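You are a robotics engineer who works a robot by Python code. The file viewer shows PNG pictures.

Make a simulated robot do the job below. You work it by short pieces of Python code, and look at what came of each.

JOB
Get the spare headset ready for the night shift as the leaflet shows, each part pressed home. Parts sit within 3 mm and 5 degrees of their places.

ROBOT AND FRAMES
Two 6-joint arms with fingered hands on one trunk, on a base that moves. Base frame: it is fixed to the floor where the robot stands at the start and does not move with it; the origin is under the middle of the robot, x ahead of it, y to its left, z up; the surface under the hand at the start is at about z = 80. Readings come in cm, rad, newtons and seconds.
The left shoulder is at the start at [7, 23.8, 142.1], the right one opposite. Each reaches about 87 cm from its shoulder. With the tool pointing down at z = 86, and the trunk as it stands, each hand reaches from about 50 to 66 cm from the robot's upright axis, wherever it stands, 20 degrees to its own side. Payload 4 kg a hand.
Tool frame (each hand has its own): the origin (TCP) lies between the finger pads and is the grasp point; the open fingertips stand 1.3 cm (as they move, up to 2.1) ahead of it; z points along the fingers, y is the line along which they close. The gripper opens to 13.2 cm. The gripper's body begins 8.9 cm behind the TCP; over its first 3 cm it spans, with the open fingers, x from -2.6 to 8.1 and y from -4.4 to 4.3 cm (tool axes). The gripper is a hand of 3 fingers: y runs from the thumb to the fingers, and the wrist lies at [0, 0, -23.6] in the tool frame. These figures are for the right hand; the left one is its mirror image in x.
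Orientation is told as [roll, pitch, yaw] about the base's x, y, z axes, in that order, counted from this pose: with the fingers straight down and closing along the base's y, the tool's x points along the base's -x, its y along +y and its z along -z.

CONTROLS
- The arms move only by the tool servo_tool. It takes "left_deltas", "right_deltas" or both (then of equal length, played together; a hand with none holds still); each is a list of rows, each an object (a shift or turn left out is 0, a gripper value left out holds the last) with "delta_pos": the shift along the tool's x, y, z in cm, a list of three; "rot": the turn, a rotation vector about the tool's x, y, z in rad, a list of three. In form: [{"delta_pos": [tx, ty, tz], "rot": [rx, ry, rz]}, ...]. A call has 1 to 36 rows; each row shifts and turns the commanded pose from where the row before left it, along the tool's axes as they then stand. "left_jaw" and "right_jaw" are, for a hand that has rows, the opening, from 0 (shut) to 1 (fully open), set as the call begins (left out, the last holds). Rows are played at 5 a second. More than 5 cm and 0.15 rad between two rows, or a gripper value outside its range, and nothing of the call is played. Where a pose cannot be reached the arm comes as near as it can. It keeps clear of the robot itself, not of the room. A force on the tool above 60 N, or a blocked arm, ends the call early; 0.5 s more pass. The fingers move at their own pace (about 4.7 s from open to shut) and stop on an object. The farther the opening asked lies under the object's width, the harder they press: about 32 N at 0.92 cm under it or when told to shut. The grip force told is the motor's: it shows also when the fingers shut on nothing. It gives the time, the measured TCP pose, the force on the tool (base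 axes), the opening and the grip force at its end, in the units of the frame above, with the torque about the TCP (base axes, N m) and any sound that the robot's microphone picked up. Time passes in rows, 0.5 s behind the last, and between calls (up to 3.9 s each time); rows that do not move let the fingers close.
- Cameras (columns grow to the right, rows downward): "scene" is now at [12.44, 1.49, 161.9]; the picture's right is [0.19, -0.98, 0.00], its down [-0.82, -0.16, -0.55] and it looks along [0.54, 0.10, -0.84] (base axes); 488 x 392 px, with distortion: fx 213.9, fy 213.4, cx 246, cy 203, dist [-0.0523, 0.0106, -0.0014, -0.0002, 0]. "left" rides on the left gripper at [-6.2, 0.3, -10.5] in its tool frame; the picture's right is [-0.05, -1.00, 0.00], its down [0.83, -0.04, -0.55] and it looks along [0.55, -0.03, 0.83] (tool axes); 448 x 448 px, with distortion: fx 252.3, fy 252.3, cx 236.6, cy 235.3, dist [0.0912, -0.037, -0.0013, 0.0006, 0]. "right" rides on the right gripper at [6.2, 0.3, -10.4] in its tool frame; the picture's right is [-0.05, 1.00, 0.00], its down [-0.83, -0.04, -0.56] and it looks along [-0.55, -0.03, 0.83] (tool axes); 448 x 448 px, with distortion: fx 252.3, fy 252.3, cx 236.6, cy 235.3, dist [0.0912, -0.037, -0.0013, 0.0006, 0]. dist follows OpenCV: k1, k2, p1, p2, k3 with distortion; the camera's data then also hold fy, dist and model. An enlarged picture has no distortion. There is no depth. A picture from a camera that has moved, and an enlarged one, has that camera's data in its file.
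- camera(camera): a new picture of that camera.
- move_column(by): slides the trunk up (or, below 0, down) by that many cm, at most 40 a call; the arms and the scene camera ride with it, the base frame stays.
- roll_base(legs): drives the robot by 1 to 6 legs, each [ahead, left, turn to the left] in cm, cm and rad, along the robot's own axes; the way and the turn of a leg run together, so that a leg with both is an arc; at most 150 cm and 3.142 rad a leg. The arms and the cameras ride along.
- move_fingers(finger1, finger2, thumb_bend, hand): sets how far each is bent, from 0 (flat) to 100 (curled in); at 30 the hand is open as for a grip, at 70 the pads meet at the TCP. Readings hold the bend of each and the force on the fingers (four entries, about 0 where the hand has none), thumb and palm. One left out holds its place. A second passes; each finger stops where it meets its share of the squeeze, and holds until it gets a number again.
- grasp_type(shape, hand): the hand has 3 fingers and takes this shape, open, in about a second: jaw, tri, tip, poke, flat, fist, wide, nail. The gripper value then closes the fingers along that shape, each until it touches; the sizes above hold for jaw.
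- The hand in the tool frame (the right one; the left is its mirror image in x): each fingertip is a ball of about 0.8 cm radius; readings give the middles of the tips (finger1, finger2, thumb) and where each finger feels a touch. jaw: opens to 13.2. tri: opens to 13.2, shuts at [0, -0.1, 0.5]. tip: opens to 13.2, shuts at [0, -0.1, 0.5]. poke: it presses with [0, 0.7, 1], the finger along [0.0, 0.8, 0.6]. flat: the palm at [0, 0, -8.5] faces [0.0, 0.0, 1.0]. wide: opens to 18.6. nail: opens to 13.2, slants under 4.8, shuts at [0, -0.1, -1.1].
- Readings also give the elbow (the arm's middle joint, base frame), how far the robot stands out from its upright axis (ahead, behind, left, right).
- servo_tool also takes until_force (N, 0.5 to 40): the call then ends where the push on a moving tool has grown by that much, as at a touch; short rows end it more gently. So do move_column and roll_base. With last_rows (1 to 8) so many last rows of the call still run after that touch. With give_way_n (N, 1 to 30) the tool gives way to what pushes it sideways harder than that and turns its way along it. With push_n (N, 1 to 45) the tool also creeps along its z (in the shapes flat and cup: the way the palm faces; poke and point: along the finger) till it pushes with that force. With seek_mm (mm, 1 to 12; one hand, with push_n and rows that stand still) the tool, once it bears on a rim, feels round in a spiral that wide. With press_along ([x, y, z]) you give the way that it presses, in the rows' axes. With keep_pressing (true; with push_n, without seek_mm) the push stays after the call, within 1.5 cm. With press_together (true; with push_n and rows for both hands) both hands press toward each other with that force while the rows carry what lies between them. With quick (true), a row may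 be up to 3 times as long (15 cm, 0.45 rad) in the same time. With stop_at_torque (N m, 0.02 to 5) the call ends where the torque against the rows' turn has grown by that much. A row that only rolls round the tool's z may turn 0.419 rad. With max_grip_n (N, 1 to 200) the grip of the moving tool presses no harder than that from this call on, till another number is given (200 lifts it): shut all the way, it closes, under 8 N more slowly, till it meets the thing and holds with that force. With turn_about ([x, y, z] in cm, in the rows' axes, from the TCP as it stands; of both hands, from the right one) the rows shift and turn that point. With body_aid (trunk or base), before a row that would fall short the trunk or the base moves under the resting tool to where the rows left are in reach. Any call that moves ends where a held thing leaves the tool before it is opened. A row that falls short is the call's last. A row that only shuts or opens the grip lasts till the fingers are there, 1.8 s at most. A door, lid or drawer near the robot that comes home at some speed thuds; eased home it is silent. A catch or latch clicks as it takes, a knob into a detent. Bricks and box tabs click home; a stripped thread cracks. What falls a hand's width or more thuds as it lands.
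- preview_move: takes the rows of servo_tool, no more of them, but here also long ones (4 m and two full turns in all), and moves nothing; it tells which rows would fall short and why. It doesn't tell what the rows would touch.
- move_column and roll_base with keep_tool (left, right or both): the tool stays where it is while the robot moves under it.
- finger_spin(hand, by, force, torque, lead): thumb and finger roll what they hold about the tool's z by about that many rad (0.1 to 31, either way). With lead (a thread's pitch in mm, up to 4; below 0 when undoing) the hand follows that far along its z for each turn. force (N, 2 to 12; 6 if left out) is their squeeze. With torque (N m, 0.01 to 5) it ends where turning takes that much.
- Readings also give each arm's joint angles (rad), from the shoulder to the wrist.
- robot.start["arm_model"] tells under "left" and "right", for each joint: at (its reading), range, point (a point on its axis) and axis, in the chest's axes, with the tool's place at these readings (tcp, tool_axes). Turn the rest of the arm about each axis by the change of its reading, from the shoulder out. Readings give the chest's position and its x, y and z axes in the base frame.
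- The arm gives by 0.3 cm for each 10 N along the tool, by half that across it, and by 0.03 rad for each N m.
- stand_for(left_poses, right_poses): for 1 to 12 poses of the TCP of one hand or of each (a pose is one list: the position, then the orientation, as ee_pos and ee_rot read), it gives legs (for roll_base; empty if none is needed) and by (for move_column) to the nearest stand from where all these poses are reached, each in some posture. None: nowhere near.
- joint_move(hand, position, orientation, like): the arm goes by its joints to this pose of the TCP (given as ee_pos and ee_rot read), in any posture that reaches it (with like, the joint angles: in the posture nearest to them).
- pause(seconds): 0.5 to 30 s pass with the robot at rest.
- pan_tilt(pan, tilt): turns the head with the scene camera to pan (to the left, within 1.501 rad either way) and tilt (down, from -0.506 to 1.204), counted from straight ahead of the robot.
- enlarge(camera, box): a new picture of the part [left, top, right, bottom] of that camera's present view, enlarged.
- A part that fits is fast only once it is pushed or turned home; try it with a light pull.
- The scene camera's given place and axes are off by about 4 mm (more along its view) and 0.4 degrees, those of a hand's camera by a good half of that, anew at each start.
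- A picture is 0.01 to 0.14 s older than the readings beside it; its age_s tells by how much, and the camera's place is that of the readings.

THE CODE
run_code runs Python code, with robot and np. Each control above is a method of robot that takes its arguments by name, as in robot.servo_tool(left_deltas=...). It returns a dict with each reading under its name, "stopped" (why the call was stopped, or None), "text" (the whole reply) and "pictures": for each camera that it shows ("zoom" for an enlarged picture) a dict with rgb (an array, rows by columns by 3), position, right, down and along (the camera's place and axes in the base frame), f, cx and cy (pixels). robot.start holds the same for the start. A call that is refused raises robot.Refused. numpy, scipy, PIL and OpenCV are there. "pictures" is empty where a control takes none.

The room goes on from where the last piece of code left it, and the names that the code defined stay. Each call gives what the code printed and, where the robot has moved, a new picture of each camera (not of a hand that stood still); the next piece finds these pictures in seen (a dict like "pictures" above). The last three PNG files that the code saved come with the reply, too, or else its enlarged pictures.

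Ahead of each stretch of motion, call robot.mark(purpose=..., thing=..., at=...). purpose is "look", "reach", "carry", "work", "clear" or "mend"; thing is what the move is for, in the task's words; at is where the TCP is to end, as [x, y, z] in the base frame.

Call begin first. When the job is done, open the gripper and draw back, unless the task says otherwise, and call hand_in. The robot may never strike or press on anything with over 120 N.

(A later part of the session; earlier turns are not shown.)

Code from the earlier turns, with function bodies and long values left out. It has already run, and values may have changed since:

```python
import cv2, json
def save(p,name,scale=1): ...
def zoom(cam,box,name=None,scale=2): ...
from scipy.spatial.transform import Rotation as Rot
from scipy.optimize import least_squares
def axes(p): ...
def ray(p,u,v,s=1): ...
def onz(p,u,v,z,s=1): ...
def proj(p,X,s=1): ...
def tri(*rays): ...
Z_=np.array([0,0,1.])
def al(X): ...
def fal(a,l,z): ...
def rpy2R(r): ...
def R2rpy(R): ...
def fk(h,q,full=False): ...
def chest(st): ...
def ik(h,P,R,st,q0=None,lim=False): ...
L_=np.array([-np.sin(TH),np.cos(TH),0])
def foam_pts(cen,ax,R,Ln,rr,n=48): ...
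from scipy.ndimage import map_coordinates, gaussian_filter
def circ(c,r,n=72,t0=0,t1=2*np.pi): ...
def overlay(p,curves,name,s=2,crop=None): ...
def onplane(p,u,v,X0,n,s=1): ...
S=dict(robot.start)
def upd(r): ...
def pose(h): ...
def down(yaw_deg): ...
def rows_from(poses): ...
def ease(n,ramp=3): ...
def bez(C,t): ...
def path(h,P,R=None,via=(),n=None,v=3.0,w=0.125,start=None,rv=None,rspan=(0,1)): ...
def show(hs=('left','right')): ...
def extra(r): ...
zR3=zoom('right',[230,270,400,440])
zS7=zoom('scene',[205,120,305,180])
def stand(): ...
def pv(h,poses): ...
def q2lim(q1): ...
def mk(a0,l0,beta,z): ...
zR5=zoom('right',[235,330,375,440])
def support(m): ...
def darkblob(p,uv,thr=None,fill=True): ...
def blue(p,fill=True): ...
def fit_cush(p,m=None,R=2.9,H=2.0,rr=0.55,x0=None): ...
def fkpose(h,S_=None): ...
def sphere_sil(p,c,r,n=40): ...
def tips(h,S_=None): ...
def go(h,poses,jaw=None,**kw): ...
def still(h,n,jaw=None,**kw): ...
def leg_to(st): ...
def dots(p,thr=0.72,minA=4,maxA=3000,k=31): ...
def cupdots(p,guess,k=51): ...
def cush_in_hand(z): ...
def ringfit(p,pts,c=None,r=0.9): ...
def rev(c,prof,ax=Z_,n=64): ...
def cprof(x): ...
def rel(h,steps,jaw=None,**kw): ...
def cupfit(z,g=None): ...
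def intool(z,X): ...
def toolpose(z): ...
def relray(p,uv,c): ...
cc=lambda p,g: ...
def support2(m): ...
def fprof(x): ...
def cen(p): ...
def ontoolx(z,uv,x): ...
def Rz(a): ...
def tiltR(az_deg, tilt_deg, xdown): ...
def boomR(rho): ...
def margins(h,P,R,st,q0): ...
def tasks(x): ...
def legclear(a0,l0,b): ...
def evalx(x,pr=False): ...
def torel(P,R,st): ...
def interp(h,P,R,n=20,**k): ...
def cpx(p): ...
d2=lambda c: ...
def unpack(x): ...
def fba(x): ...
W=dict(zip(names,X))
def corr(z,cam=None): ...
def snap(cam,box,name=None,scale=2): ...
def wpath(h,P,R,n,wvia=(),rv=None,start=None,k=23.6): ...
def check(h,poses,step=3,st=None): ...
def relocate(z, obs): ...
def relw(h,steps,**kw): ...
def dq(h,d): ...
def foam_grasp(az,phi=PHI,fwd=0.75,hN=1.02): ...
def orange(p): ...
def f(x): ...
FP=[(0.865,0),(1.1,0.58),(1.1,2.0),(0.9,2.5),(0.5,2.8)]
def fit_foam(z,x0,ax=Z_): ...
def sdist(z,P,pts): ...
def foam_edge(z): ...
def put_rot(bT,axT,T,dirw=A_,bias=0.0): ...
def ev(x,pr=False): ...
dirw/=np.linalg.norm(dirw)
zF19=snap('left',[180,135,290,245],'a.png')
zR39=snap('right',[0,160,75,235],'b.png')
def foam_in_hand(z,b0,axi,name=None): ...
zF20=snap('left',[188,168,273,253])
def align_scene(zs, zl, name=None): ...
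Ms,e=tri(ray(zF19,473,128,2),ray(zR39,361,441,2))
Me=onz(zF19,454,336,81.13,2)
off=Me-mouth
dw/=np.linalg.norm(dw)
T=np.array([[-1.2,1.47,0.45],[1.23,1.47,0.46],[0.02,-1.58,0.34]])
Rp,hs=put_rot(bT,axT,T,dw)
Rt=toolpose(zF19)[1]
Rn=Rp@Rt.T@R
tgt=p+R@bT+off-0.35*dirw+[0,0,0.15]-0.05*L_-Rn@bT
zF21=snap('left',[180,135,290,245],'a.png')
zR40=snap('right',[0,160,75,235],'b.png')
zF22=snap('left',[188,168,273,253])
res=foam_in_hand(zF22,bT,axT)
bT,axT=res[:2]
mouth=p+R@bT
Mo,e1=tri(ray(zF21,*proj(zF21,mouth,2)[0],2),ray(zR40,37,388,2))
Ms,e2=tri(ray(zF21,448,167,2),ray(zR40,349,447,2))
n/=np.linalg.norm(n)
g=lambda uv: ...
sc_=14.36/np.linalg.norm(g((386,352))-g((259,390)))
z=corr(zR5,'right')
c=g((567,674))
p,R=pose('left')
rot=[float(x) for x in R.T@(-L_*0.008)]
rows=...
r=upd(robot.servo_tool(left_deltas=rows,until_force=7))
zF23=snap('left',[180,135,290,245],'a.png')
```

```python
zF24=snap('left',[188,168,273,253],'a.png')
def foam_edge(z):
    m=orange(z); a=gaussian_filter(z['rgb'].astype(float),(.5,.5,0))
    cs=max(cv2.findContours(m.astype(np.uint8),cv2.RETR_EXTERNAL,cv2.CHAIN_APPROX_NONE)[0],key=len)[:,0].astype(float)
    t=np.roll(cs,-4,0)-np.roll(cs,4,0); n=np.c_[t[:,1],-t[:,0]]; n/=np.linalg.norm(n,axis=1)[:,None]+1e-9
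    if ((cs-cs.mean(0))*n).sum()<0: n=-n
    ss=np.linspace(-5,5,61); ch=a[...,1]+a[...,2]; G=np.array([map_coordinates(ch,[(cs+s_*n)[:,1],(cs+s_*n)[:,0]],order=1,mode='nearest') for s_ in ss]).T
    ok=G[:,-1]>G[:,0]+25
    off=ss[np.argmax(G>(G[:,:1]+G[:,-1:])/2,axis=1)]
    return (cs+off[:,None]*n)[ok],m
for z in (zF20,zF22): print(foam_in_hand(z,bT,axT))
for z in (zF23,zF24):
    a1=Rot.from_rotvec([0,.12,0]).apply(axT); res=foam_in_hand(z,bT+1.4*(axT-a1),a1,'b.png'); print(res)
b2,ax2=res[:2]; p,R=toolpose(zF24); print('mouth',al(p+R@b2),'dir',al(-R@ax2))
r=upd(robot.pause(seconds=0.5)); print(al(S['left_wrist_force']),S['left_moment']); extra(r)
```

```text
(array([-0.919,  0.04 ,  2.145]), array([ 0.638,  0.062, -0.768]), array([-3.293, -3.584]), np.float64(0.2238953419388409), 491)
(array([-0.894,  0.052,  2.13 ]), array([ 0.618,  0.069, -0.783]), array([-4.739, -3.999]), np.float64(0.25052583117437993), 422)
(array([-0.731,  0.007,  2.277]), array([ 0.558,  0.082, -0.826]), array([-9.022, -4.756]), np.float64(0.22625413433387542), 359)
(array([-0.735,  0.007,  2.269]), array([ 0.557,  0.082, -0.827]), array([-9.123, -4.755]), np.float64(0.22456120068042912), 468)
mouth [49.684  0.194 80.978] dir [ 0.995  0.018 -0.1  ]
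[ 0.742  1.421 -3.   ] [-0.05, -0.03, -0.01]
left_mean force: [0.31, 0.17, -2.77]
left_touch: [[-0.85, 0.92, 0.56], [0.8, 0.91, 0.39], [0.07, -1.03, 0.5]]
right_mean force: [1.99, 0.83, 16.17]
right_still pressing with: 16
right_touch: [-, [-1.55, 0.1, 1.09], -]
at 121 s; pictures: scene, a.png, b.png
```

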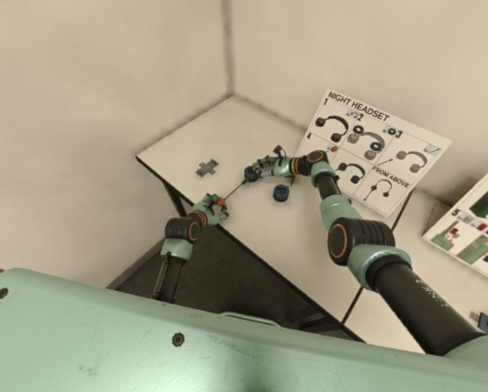

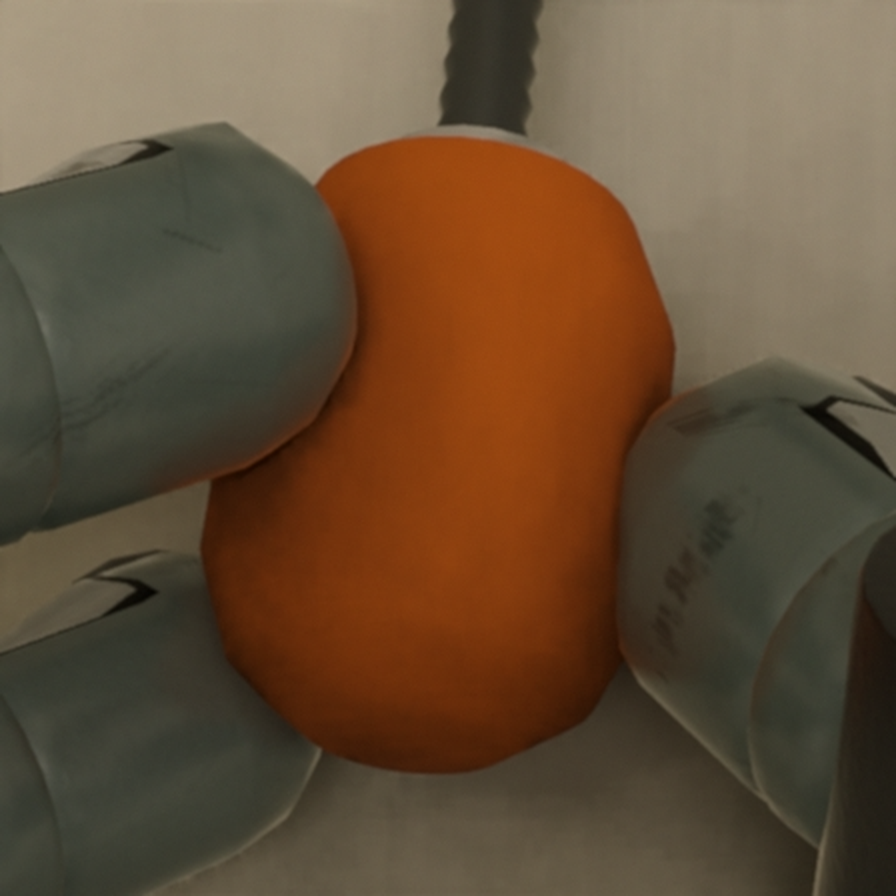

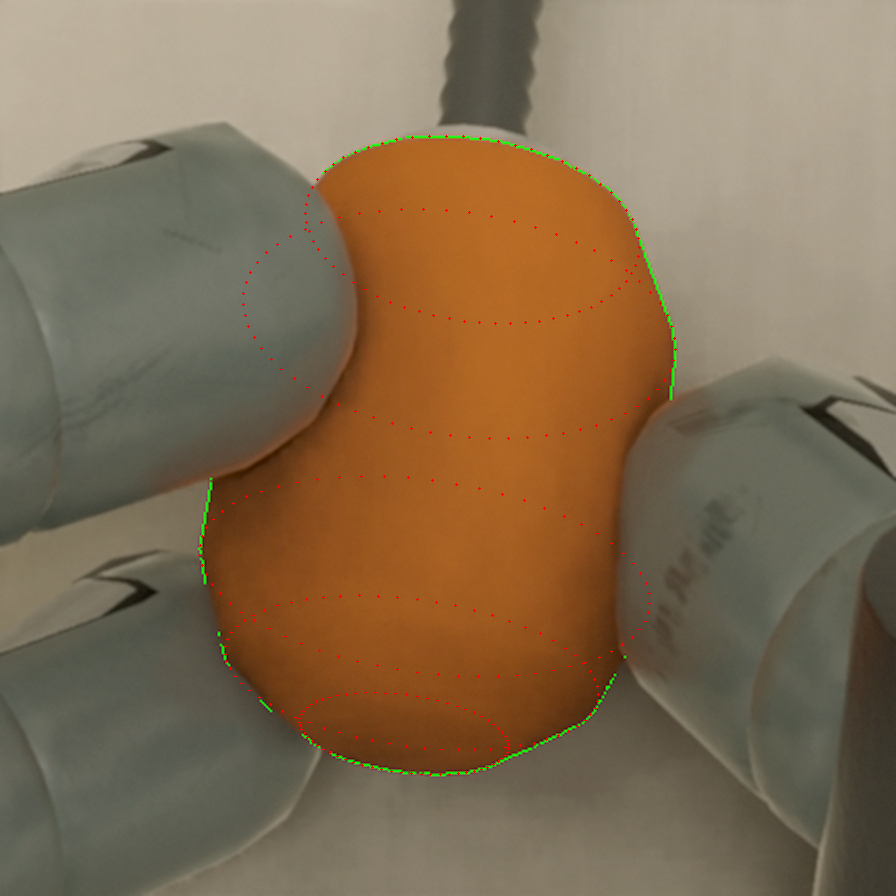

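```python
p,R=pose('left'); piv=p+R@(b2+2.2*ax2)
Q=Rot.from_rotvec(-L_*np.radians(4.0)).as_matrix(); print(al(Q@(-R@ax2)))
tgt=piv+Q@(p-piv)+[0,0,-0.13]
r=go('left',path('left',tgt,Q@R,n=4)+[(tgt,Q@R)]*3,until_force=7); show(); extra(r)
zF25=snap('left',[188,168,273,253],'a.png'); res=foam_in_hand(zF25,b2,ax2); print(res); b2,ax2=res[:2]; p,R=toolpose(zF25); print('mouth',al(p+R@b2),'dir',al(-R@ax2))
zR42=snap('right',[0,160,75,235],'b.png')
```

```text
[ 0.999  0.022 -0.032]
t 122.3 stopped None chest [27.53, -33.41, 127.02] base [27.75, -33.67, 0.951]
left pos [43.3, 19.03, 81.67] al [47.297 -0.227 81.67 ] rot [0.534, -0.904, 0.082] F(al) [0.355 0.061 1.1  ] M [-0.04, -0.07, 0.01] gap 1.59 grip 13.1
   tips [[-1.21, 1.35, 0.41], [1.24, 1.46, 0.46], [0.03, -1.44, 0.32]] bend [67.0, 66.0, 66.0] ff [4.1, 7.1, 0.0, 0.0, 12.7, 0.1] q [-0.291, -0.068, 0.0, 1.916, 0.279, -0.658, 0.78] elbow [  1.049 -23.115  95.54 ]
right pos [60.96, 25.63, 86.2] al [66.114 -1.38  86.2  ] rot [0.025, 1.06, -0.874] F(al) [ 2.061 -0.042 16.7  ] M [0.05, 0.0, -0.03] gap 0.01 grip 3.2
   tips [[1.21, 0.37, 0.41], [-1.22, 0.48, 0.31], [-0.03, -0.52, 0.21]] bend [72.0, 72.0, 70.0] ff [0.0, 17.9, 0.0, 0.0, 0.0, 0.0] q [0.824, -0.183, 0.0, 0.511, 0.981, -1.073, -0.002] elbow [ 48.48  -41.037 108.1  ]
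left_mean force: [1.19, 0.51, 0.93]
left_touch: [[-0.74, 0.9, 0.59], [0.81, 1.07, 0.47], [0.06, -0.99, 0.47]]
right_mean force: [1.53, 0.81, 15.9]
right_still pressing with: 16
right_touch: [-, [-1.48, 0.26, 1.08], -]
left joints allow a turn about the tool's z of: [3.665, -2.094]
(array([-0.696,  0.03 ,  2.289]), array([ 0.526,  0.098, -0.845]), array([-11.212,  -5.755]), np.float64(0.20934381427020243), 459)
mouth [49.6    0.272 81.077] dir [ 0.998  0.017 -0.067]
at 122 s; pictures: scene, left, a.png, b.png
```

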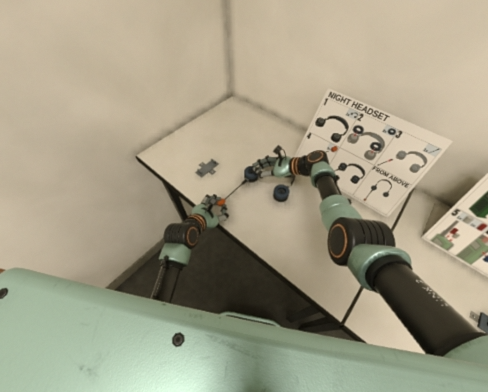

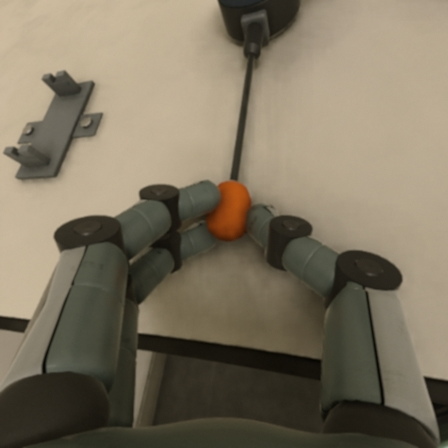

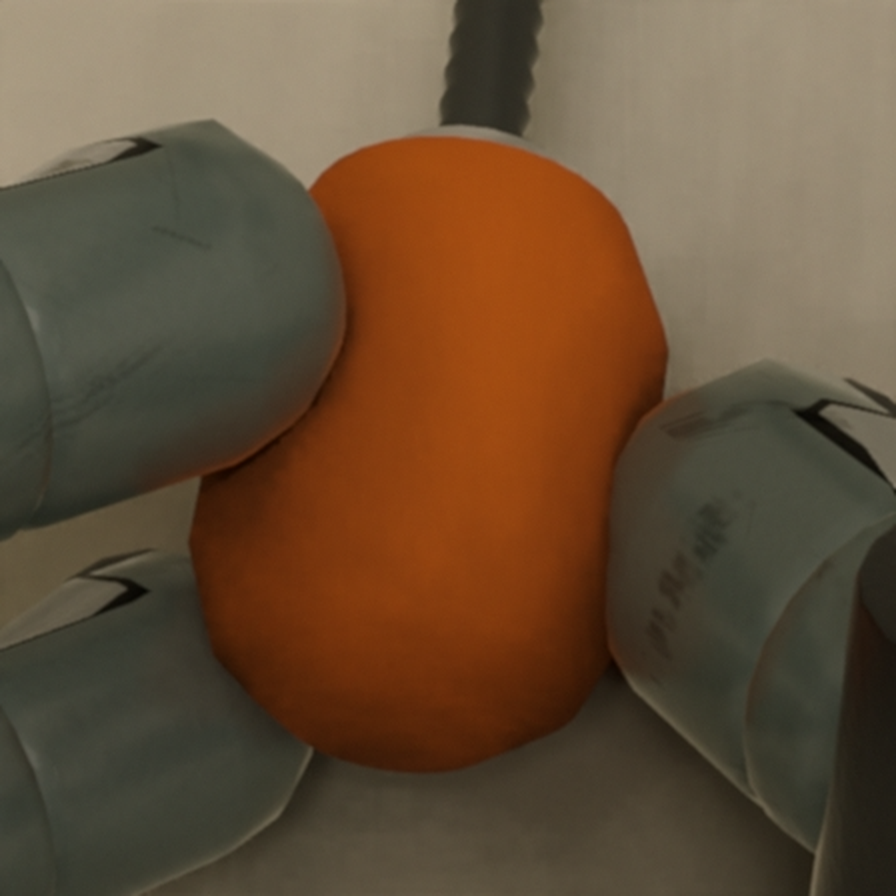

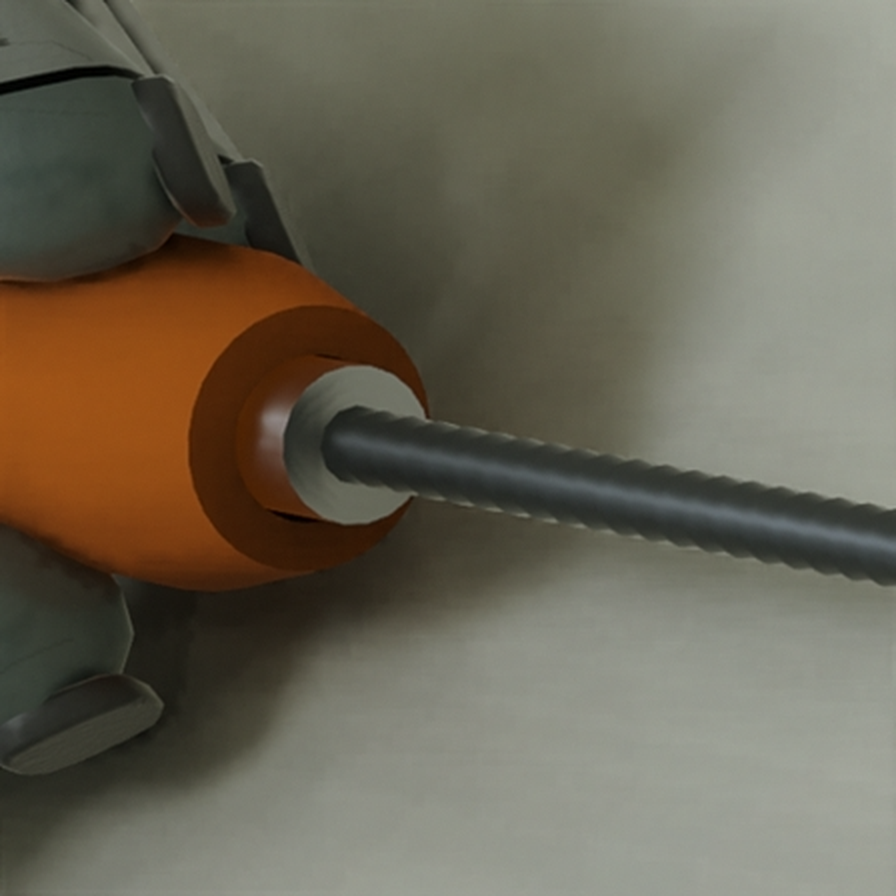

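```python
r=relw('left',[(.11,0.001,-0.006)]*10,until_force=12); show(); extra(r)
zF26=snap('left',[188,168,273,253],'a.png'); res=foam_in_hand(zF26,b2,ax2); print(res); b2,ax2=res[:2]; p,R=toolpose(zF26); print('mouth',al(p+R@b2),'dir',al(-R@ax2))
zR43=snap('right',[0,160,75,235],'b.png'); zS42=snap('scene',[200,155,285,223],'c.png')
```

```text
t 124.6 stopped None chest [27.46, -33.42, 126.99] base [27.74, -33.68, 0.951]
left pos [43.86, 19.37, 81.58] al [47.947 -0.144 81.58 ] rot [0.531, -0.899, 0.084] F(al) [-8.843  0.544  0.8  ] M [-0.07, -0.02, 0.06] gap 1.6 grip 12.9
   tips [[-1.21, 1.35, 0.41], [1.24, 1.46, 0.46], [0.03, -1.44, 0.32]] bend [67.0, 66.0, 66.0] ff [5.7, 10.1, 0.0, 0.0, 15.6, 0.0] q [-0.269, -0.082, 0.0, 1.901, 0.264, -0.67, 0.78] elbow [  2.21  -22.844  95.37 ]
right pos [60.99, 25.48, 86.08] al [66.081 -1.53  86.08 ] rot [0.03, 1.058, -0.869] F(al) [ 3.228 -1.109 16.   ] M [0.06, -0.08, -0.01] gap 0.01 grip 3.0
   tips [[1.21, 0.37, 0.41], [-1.15, 0.58, 0.44], [-0.02, -0.41, 0.3]] bend [72.0, 72.0, 70.0] ff [0.0, 17.2, 0.0, 0.0, 0.1, 0.1] q [0.826, -0.182, 0.0, 0.51, 0.979, -1.073, -0.003] elbow [ 48.279 -40.947 107.67 ]
left_touch: [[-0.8, 0.9, 0.7], [0.85, 1.08, 0.38], [0.07, -1.02, 0.44]]
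right_still pressing with: 16
right_touch: [-, [-1.52, 0.29, 1.23], -]
left joints allow a turn about the tool's z of: [3.665, -2.094]
heard: snap
(array([-0.674,  0.043,  2.189]), array([ 0.548,  0.1  , -0.83 ]), array([-9.667, -5.856]), np.float64(0.19363637294794786), 426)
mouth [50.066  0.21  81.001] dir [ 0.999  0.005 -0.049]
at 125 s; pictures: scene, left, a.png, b.png, c.png
```

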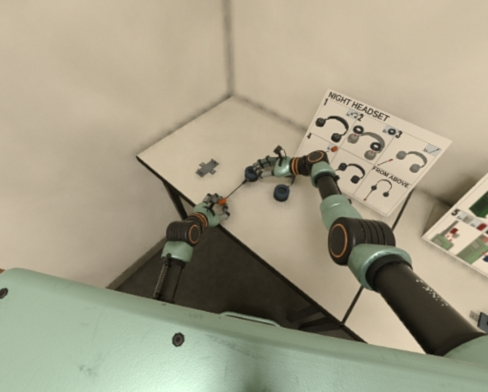

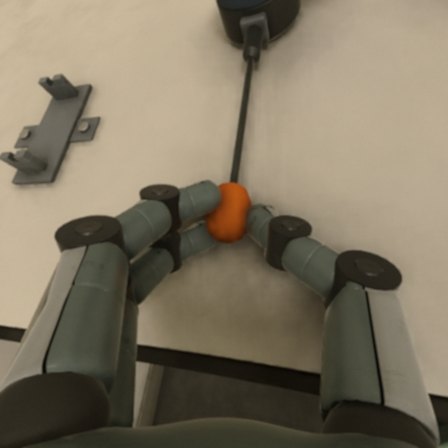

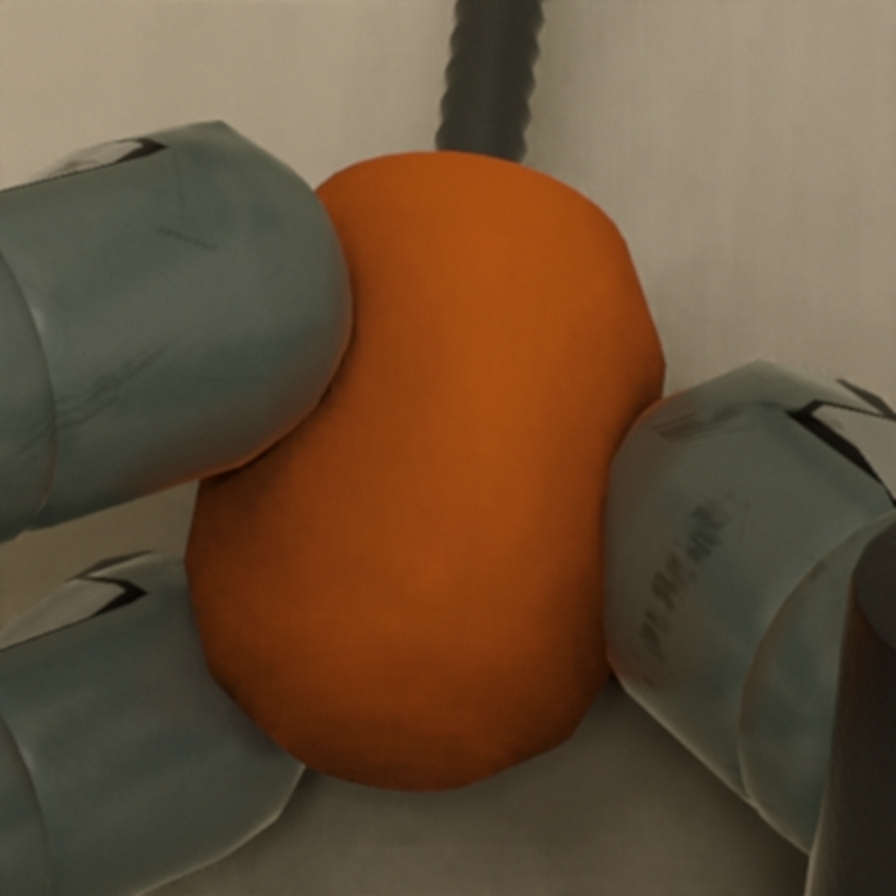

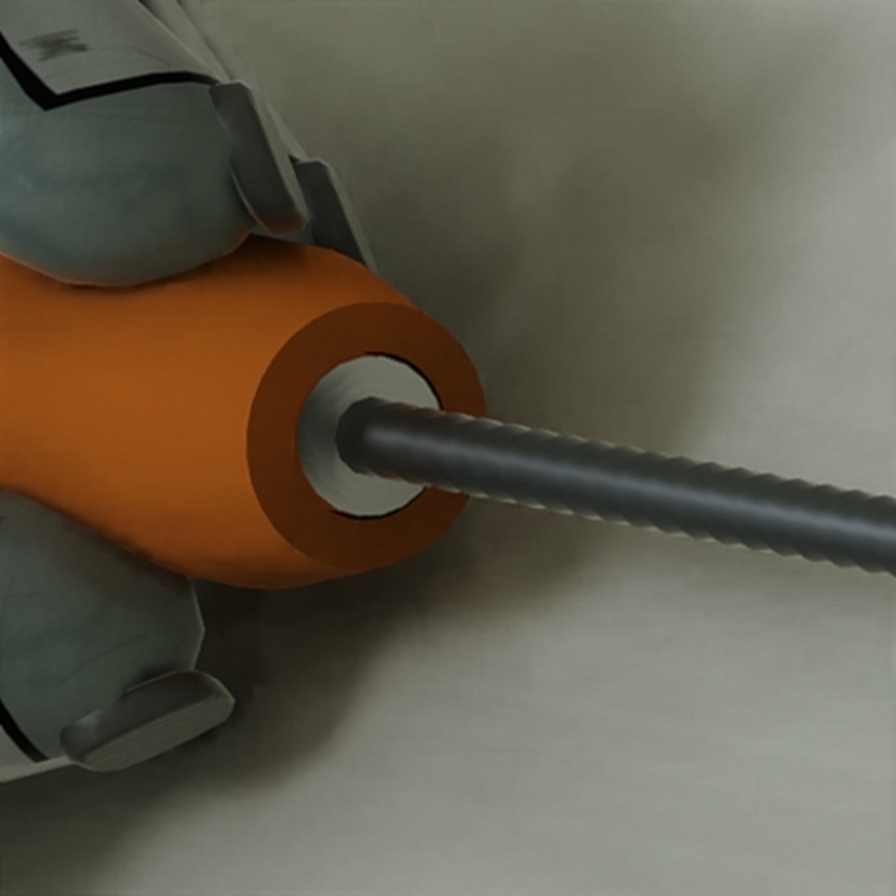

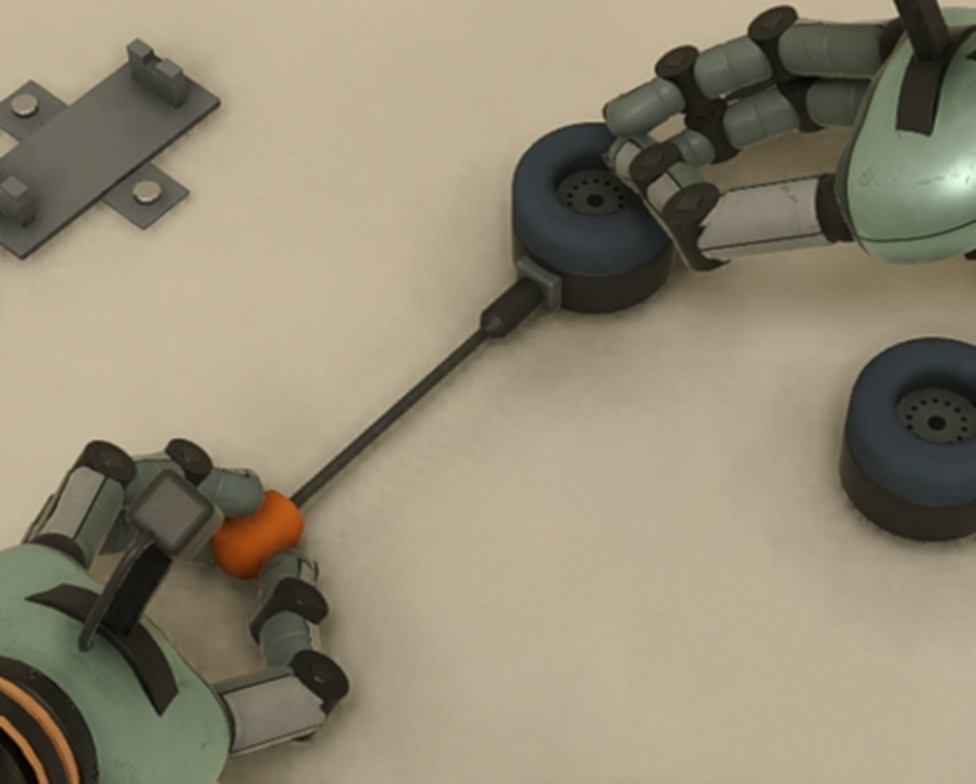

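```python
robot.mark(purpose='work',thing='light pull to check the foam',at=[float(x) for x in pose('left')[0]-0.3*dirw])
r=relw('left',[(-.15,0,0.004)]*3+[(-.09,0,0.002)]*3+[(0,0,0)]*3,until_force=11.5); show(); extra(r); print(al(r.get('left_mean force',S['left_wrist_force'])))
zR44=snap('right',[0,160,75,235],'b.png')
```

```text
t 126.7 stopped None chest [27.54, -33.36, 126.92] base [27.75, -33.67, 0.951]
left pos [43.69, 19.22, 81.75] al [47.73  -0.212 81.75 ] rot [0.531, -0.907, 0.086] F(al) [ 3.543 -1.14   1.9  ] M [-0.05, -0.05, 0.0] gap 1.57 grip 13.5
   tips [[-1.21, 1.35, 0.41], [1.24, 1.46, 0.46], [0.03, -1.44, 0.32]] bend [67.0, 66.0, 66.0] ff [4.9, 7.1, 0.0, 0.0, 15.4, 0.1] q [-0.278, -0.072, 0.0, 1.906, 0.279, -0.66, 0.78] elbow [  1.647 -22.878  95.61 ]
right pos [61.08, 25.73, 86.28] al [66.265 -1.338 86.28 ] rot [0.027, 1.06, -0.872] F(al) [ 2.66  -0.418 17.   ] M [0.06, -0.04, 0.02] gap 0.01 grip 3.2
   tips [[1.21, 0.37, 0.41], [-1.21, 0.36, 0.46], [-0.02, -0.41, 0.3]] bend [72.0, 72.0, 70.0] ff [0.0, 18.4, 0.1, 0.0, 0.0, 0.1] q [0.822, -0.183, 0.0, 0.513, 0.979, -1.073, -0.002] elbow [ 48.219 -40.811 107.9  ]
left_mean force: [2.1, 1.12, 1.19]
left_touch: [[-0.85, 0.92, 0.52], [0.79, 1.07, 0.42], [0.08, -0.99, 0.64]]
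right_mean force: [2.86, 1.17, 16.23]
right_still pressing with: 16
right_touch: [-, [-1.52, 0.14, 1.19], -]
left joints allow a turn about the tool's z of: [3.665, -2.094]
[2.374 0.169 1.19 ]
at 127 s; pictures: scene, b.png
```

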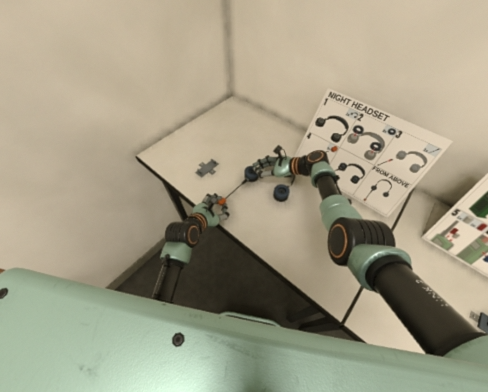

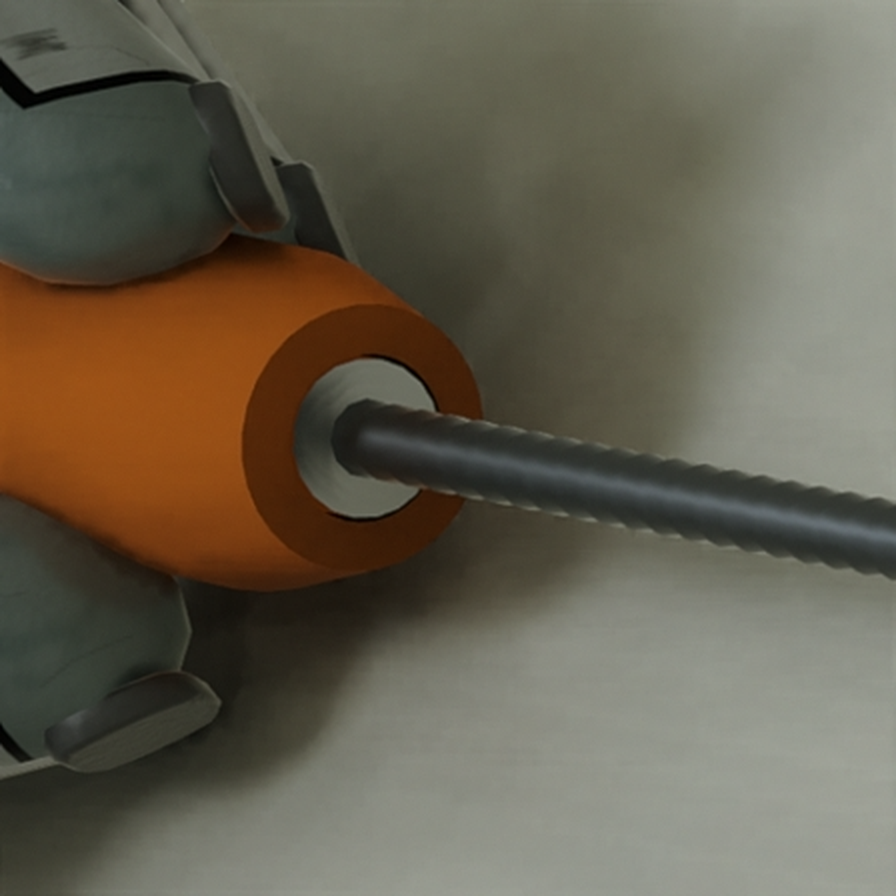

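```python
p,R=pose('left'); y=R[:,1]; d=fal(-.6,0,.8); d-=y*(d@y); d/=np.linalg.norm(d)
st_=[(p,R)]+[(p+fal(0.04*min(i,2),0,z_),R) for i,z_ in enumerate((.12,.25,.35,.4),1)]
Pl=fal(45,2.5,88)
pl=st_+path('left',Pl,R,via=[st_[-1][0]+4*d],n=7,start=st_[-1])[1:]
p,R=pose('right'); pr=[(p,R)]*6+path('right',p+fal(0.3,-2,4.5),R,via=[p+[0,0,3]],n=5)
r=robot.preview_move(left_deltas=rows_from(pl),right_deltas=rows_from(pr)); print(r['text'].split('\n')[0])
if r['text'].startswith('every'):
    robot.mark(purpose='clear',thing='finished headset',at=[float(x) for x in Pl])
    r=upd(robot.servo_tool(left_deltas=rows_from(pl),right_deltas=rows_from(pr),left_jaw=0.27)); show(); extra(r)
    zS43=snap('scene',[200,145,300,225],'c.png')
```

```text
every row is in reach
t 129.9 stopped None chest [27.56, -33.13, 126.98] base [27.75, -33.68, 0.951]
left pos [40.05, 20.68, 87.84] al [44.999  2.602 87.84 ] rot [0.53, -0.905, 0.088] F(al) [-0.629  0.061  0.4  ] M [-0.03, -0.03, -0.01] gap 3.59 grip 0.0
   tips [[-1.29, 2.69, 0.57], [1.2, 2.58, 0.55], [0.02, -2.53, 0.4]] bend [59.0, 59.0, 59.0] ff [0.1, 0.0, 0.1, 0.1, 0.0, 0.0] q [-0.304, 0.112, 0.0, 2.126, 0.3, -0.824, 0.976] elbow [ -1.935 -17.966  95.72 ]
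right pos [61.83, 23.95, 89.96] al [66.226 -3.269 89.96 ] rot [0.002, 1.05, -0.89] F(al) [-0.234 -0.772 -0.1  ] M [0.0, 0.01, 0.01] gap 0.01 grip 2.7
   tips [[1.21, 0.37, 0.41], [-1.24, 0.39, 0.55], [0.0, -0.47, 0.41]] bend [71.0, 72.0, 70.0] ff [0.1, 0.0, 0.0, 0.0, 0.0, 0.1] q [0.693, -0.173, 0.0, 0.876, 0.883, -1.241, 0.199] elbow [ 45.915 -42.226 104.49 ]
left joints allow a turn about the tool's z of: [3.84, -1.92]
right joints allow a turn about the tool's z of: [2.793, -3.142]
at 130 s; pictures: scene, right, left, c.png
```

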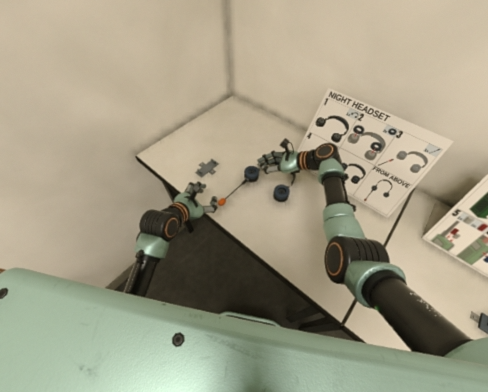

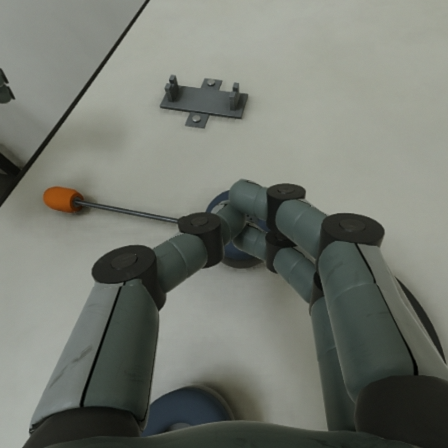

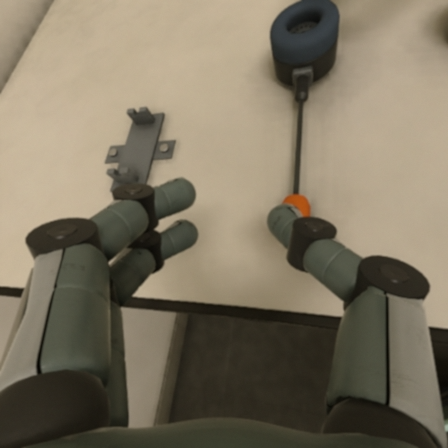

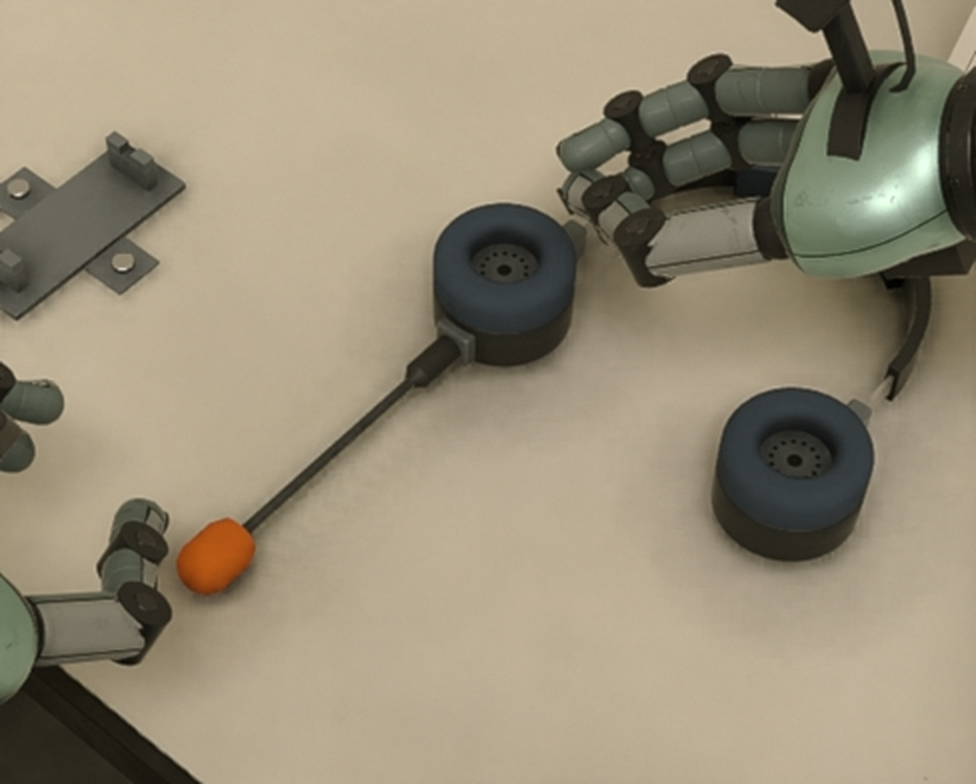

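```python
zR45=snap('right',[30,160,110,240]); zL28=snap('left',[250,0,360,115],'a.png')
cLn=onz(zS43,504,269,82.88,2); cRn=onz(zS43,795,461,82.88,2); hd=np.cross(cLn-cRn,Z_); hd/=np.linalg.norm(hd); print('cups',al(cLn),al(cRn),'axis',al(hd))
def fit_free(z,b0,ax_):
    pts,_=foam_edge(z); u=np.cross(ax_,Z_); v=np.cross(ax_,u)
    def mk_(x): a=ax_+x[3]*u+x[4]*v; a/=np.linalg.norm(a); return x[:3]-1.4*a,a
    def f(x): b,a=mk_(x); return sdist(z,rev(b,FP,a),pts)
    s=least_squares(f,np.r_[b0+1.4*ax_,0,0],loss='soft_l1'); s=least_squares(f,s.x,loss='cauchy',f_scale=.4); return *mk_(s.x),np.median(np.abs(s.fun))
b,a,e=fit_free(zR45,fal(49.9,.3,81.15),-dirw); print('foam mouth',al(b),'dir',al(-a),e,'angle to headset axis',np.degrees(np.arccos(-a@hd)))
overlay(zR45,[rev(b,FP,a,n=24)],'b.png')
fc=onz(zS43,*cpx(zS43),81.15,2); print('foam centre from cup along/across',(cLn-fc)@hd,(cLn-fc)@np.cross(Z_,hd))
p,R=pose('left'); pl=path('left',fal(45,7,95),R,n=8)
p,R=pose('right'); pr=path('right',p+fal(-1,-7,9),R,n=8)
r=robot.preview_move(left_deltas=rows_from(pl),right_deltas=rows_from(pr)); print(r['text'].split('\n')[0])
if r['text'].startswith('every'):
    robot.mark(purpose='clear',thing='finished headset',at=[float(x) for x in pl[-1][0]])
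    r=upd(robot.servo_tool(left_deltas=rows_from(pl),right_deltas=rows_from(pr),left_jaw=1.0,right_jaw=1.0)); show(); extra(r)
    zS44=snap('scene',[205,140,305,220],'c.png')
```

```text
cups [65.59   0.308 82.88 ] [ 65.581 -14.138  82.88 ] axis [ 1.    -0.001 -0.   ]
foam mouth [49.803  0.228 81.006] dir [ 1.    -0.007  0.02 ] 0.13935938859100983 angle to headset axis 1.1834288401529252
foam centre from cup along/across 16.892946307321374 0.1562239459994621
every row is in reach
t 134.7 stopped None chest [27.55, -33.13, 126.98] base [27.75, -33.68, 0.951]
left pos [38.3, 24.65, 95.09] al [45.015  6.941 95.09 ] rot [0.53, -0.905, 0.088] F(al) [-0.071 -0.406  0.2  ] M [0.02, 0.0, -0.01] gap 13.23 grip 0.0
   tips [[-1.17, 7.43, 0.48], [1.2, 7.37, 0.49], [-0.03, -7.53, 0.5]] bend [30.0, 30.0, 29.0] ff [0.0, 0.0, 0.0, 0.0, 0.1, 0.0] q [-0.182, 0.386, 0.0, 2.227, 0.389, -0.988, 1.225] elbow [-2.756 -8.92  97.44 ]
right pos [63.83, 16.95, 98.91] al [ 65.206 -10.477  98.91 ] rot [0.004, 1.049, -0.892] F(al) [-0.487 -0.111 -0.6  ] M [-0.02, 0.01, -0.01] gap 13.15 grip 0.0
   tips [[1.17, 7.23, 0.47], [-1.23, 7.41, 0.48], [0.05, -7.49, 0.39]] bend [30.0, 30.0, 30.0] ff [0.0, 0.1, 0.0, 0.0, 0.0, 0.0] q [0.541, -0.096, 0.0, 1.428, 0.892, -1.536, 0.485] elbow [ 44.434 -46.438 101.25 ]
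left joints allow a turn about the tool's z of: [4.189, -1.745]
right joints allow a turn about the tool's z of: [2.443, -3.491]
at 135 s; pictures: scene, right, left, a.png, b.png, c.png
```

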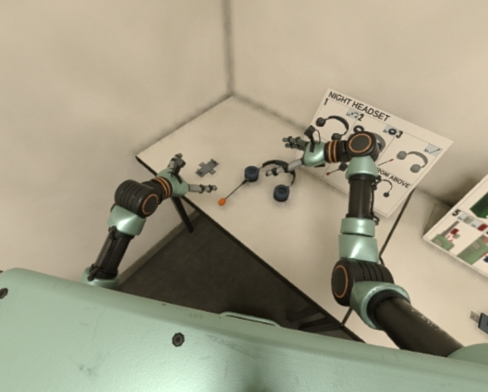

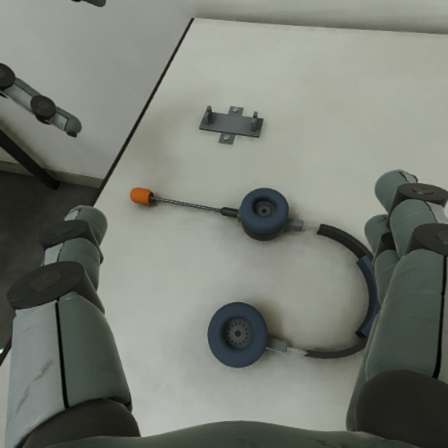

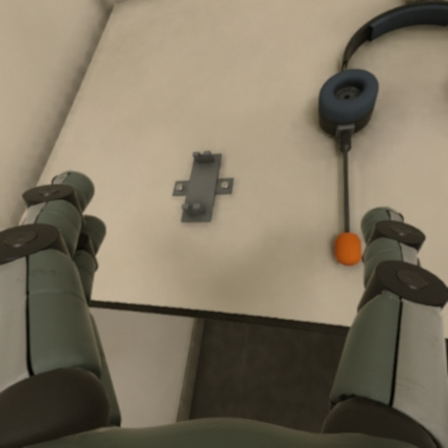

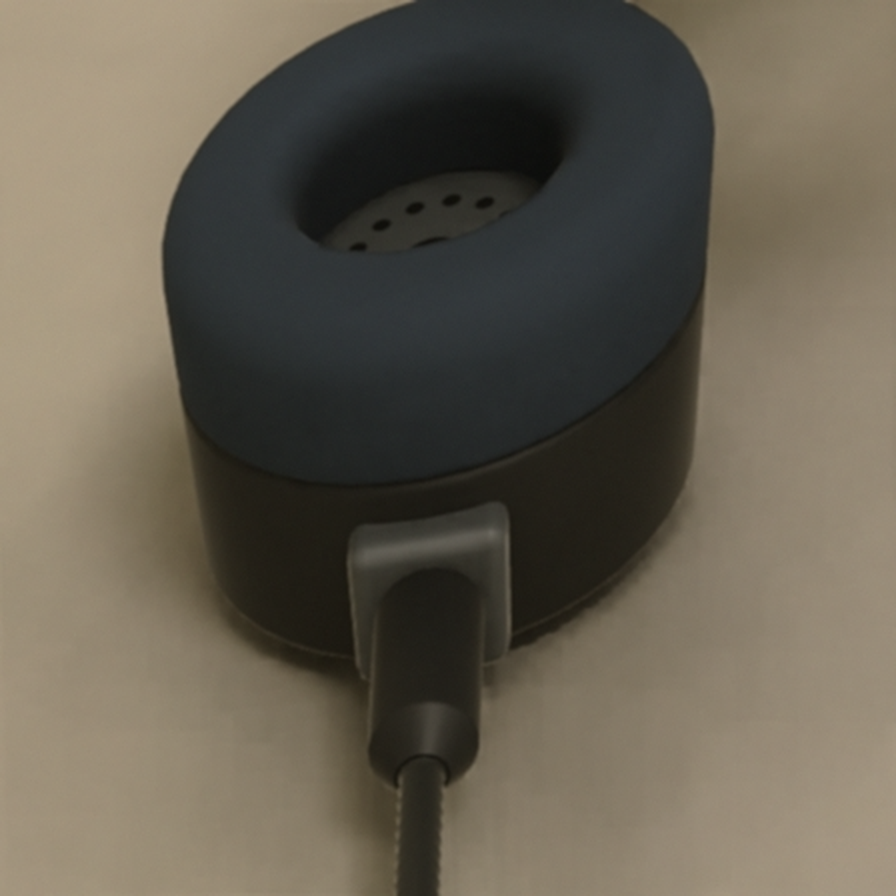

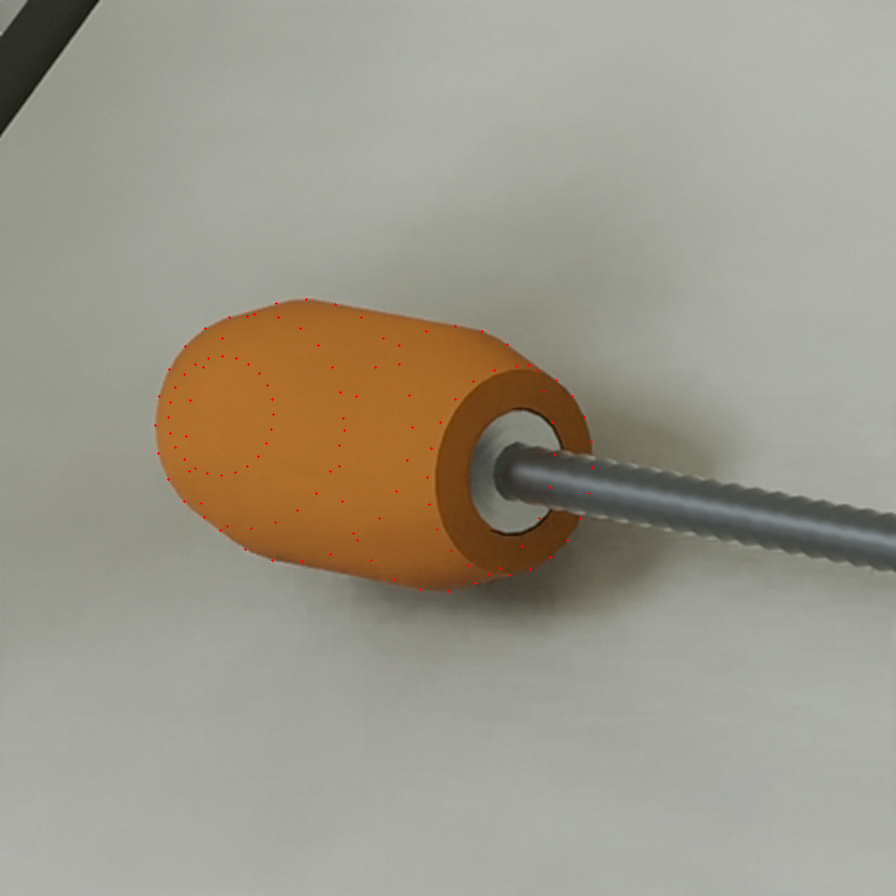

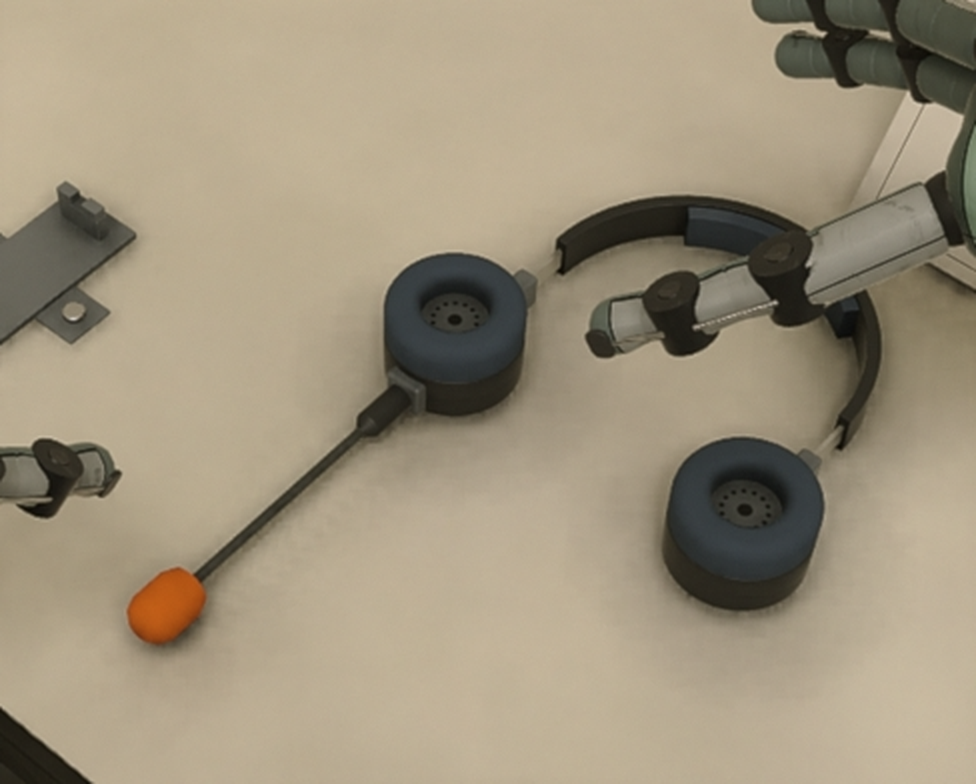

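Request:
hand_in()

```text
Handed in.
```

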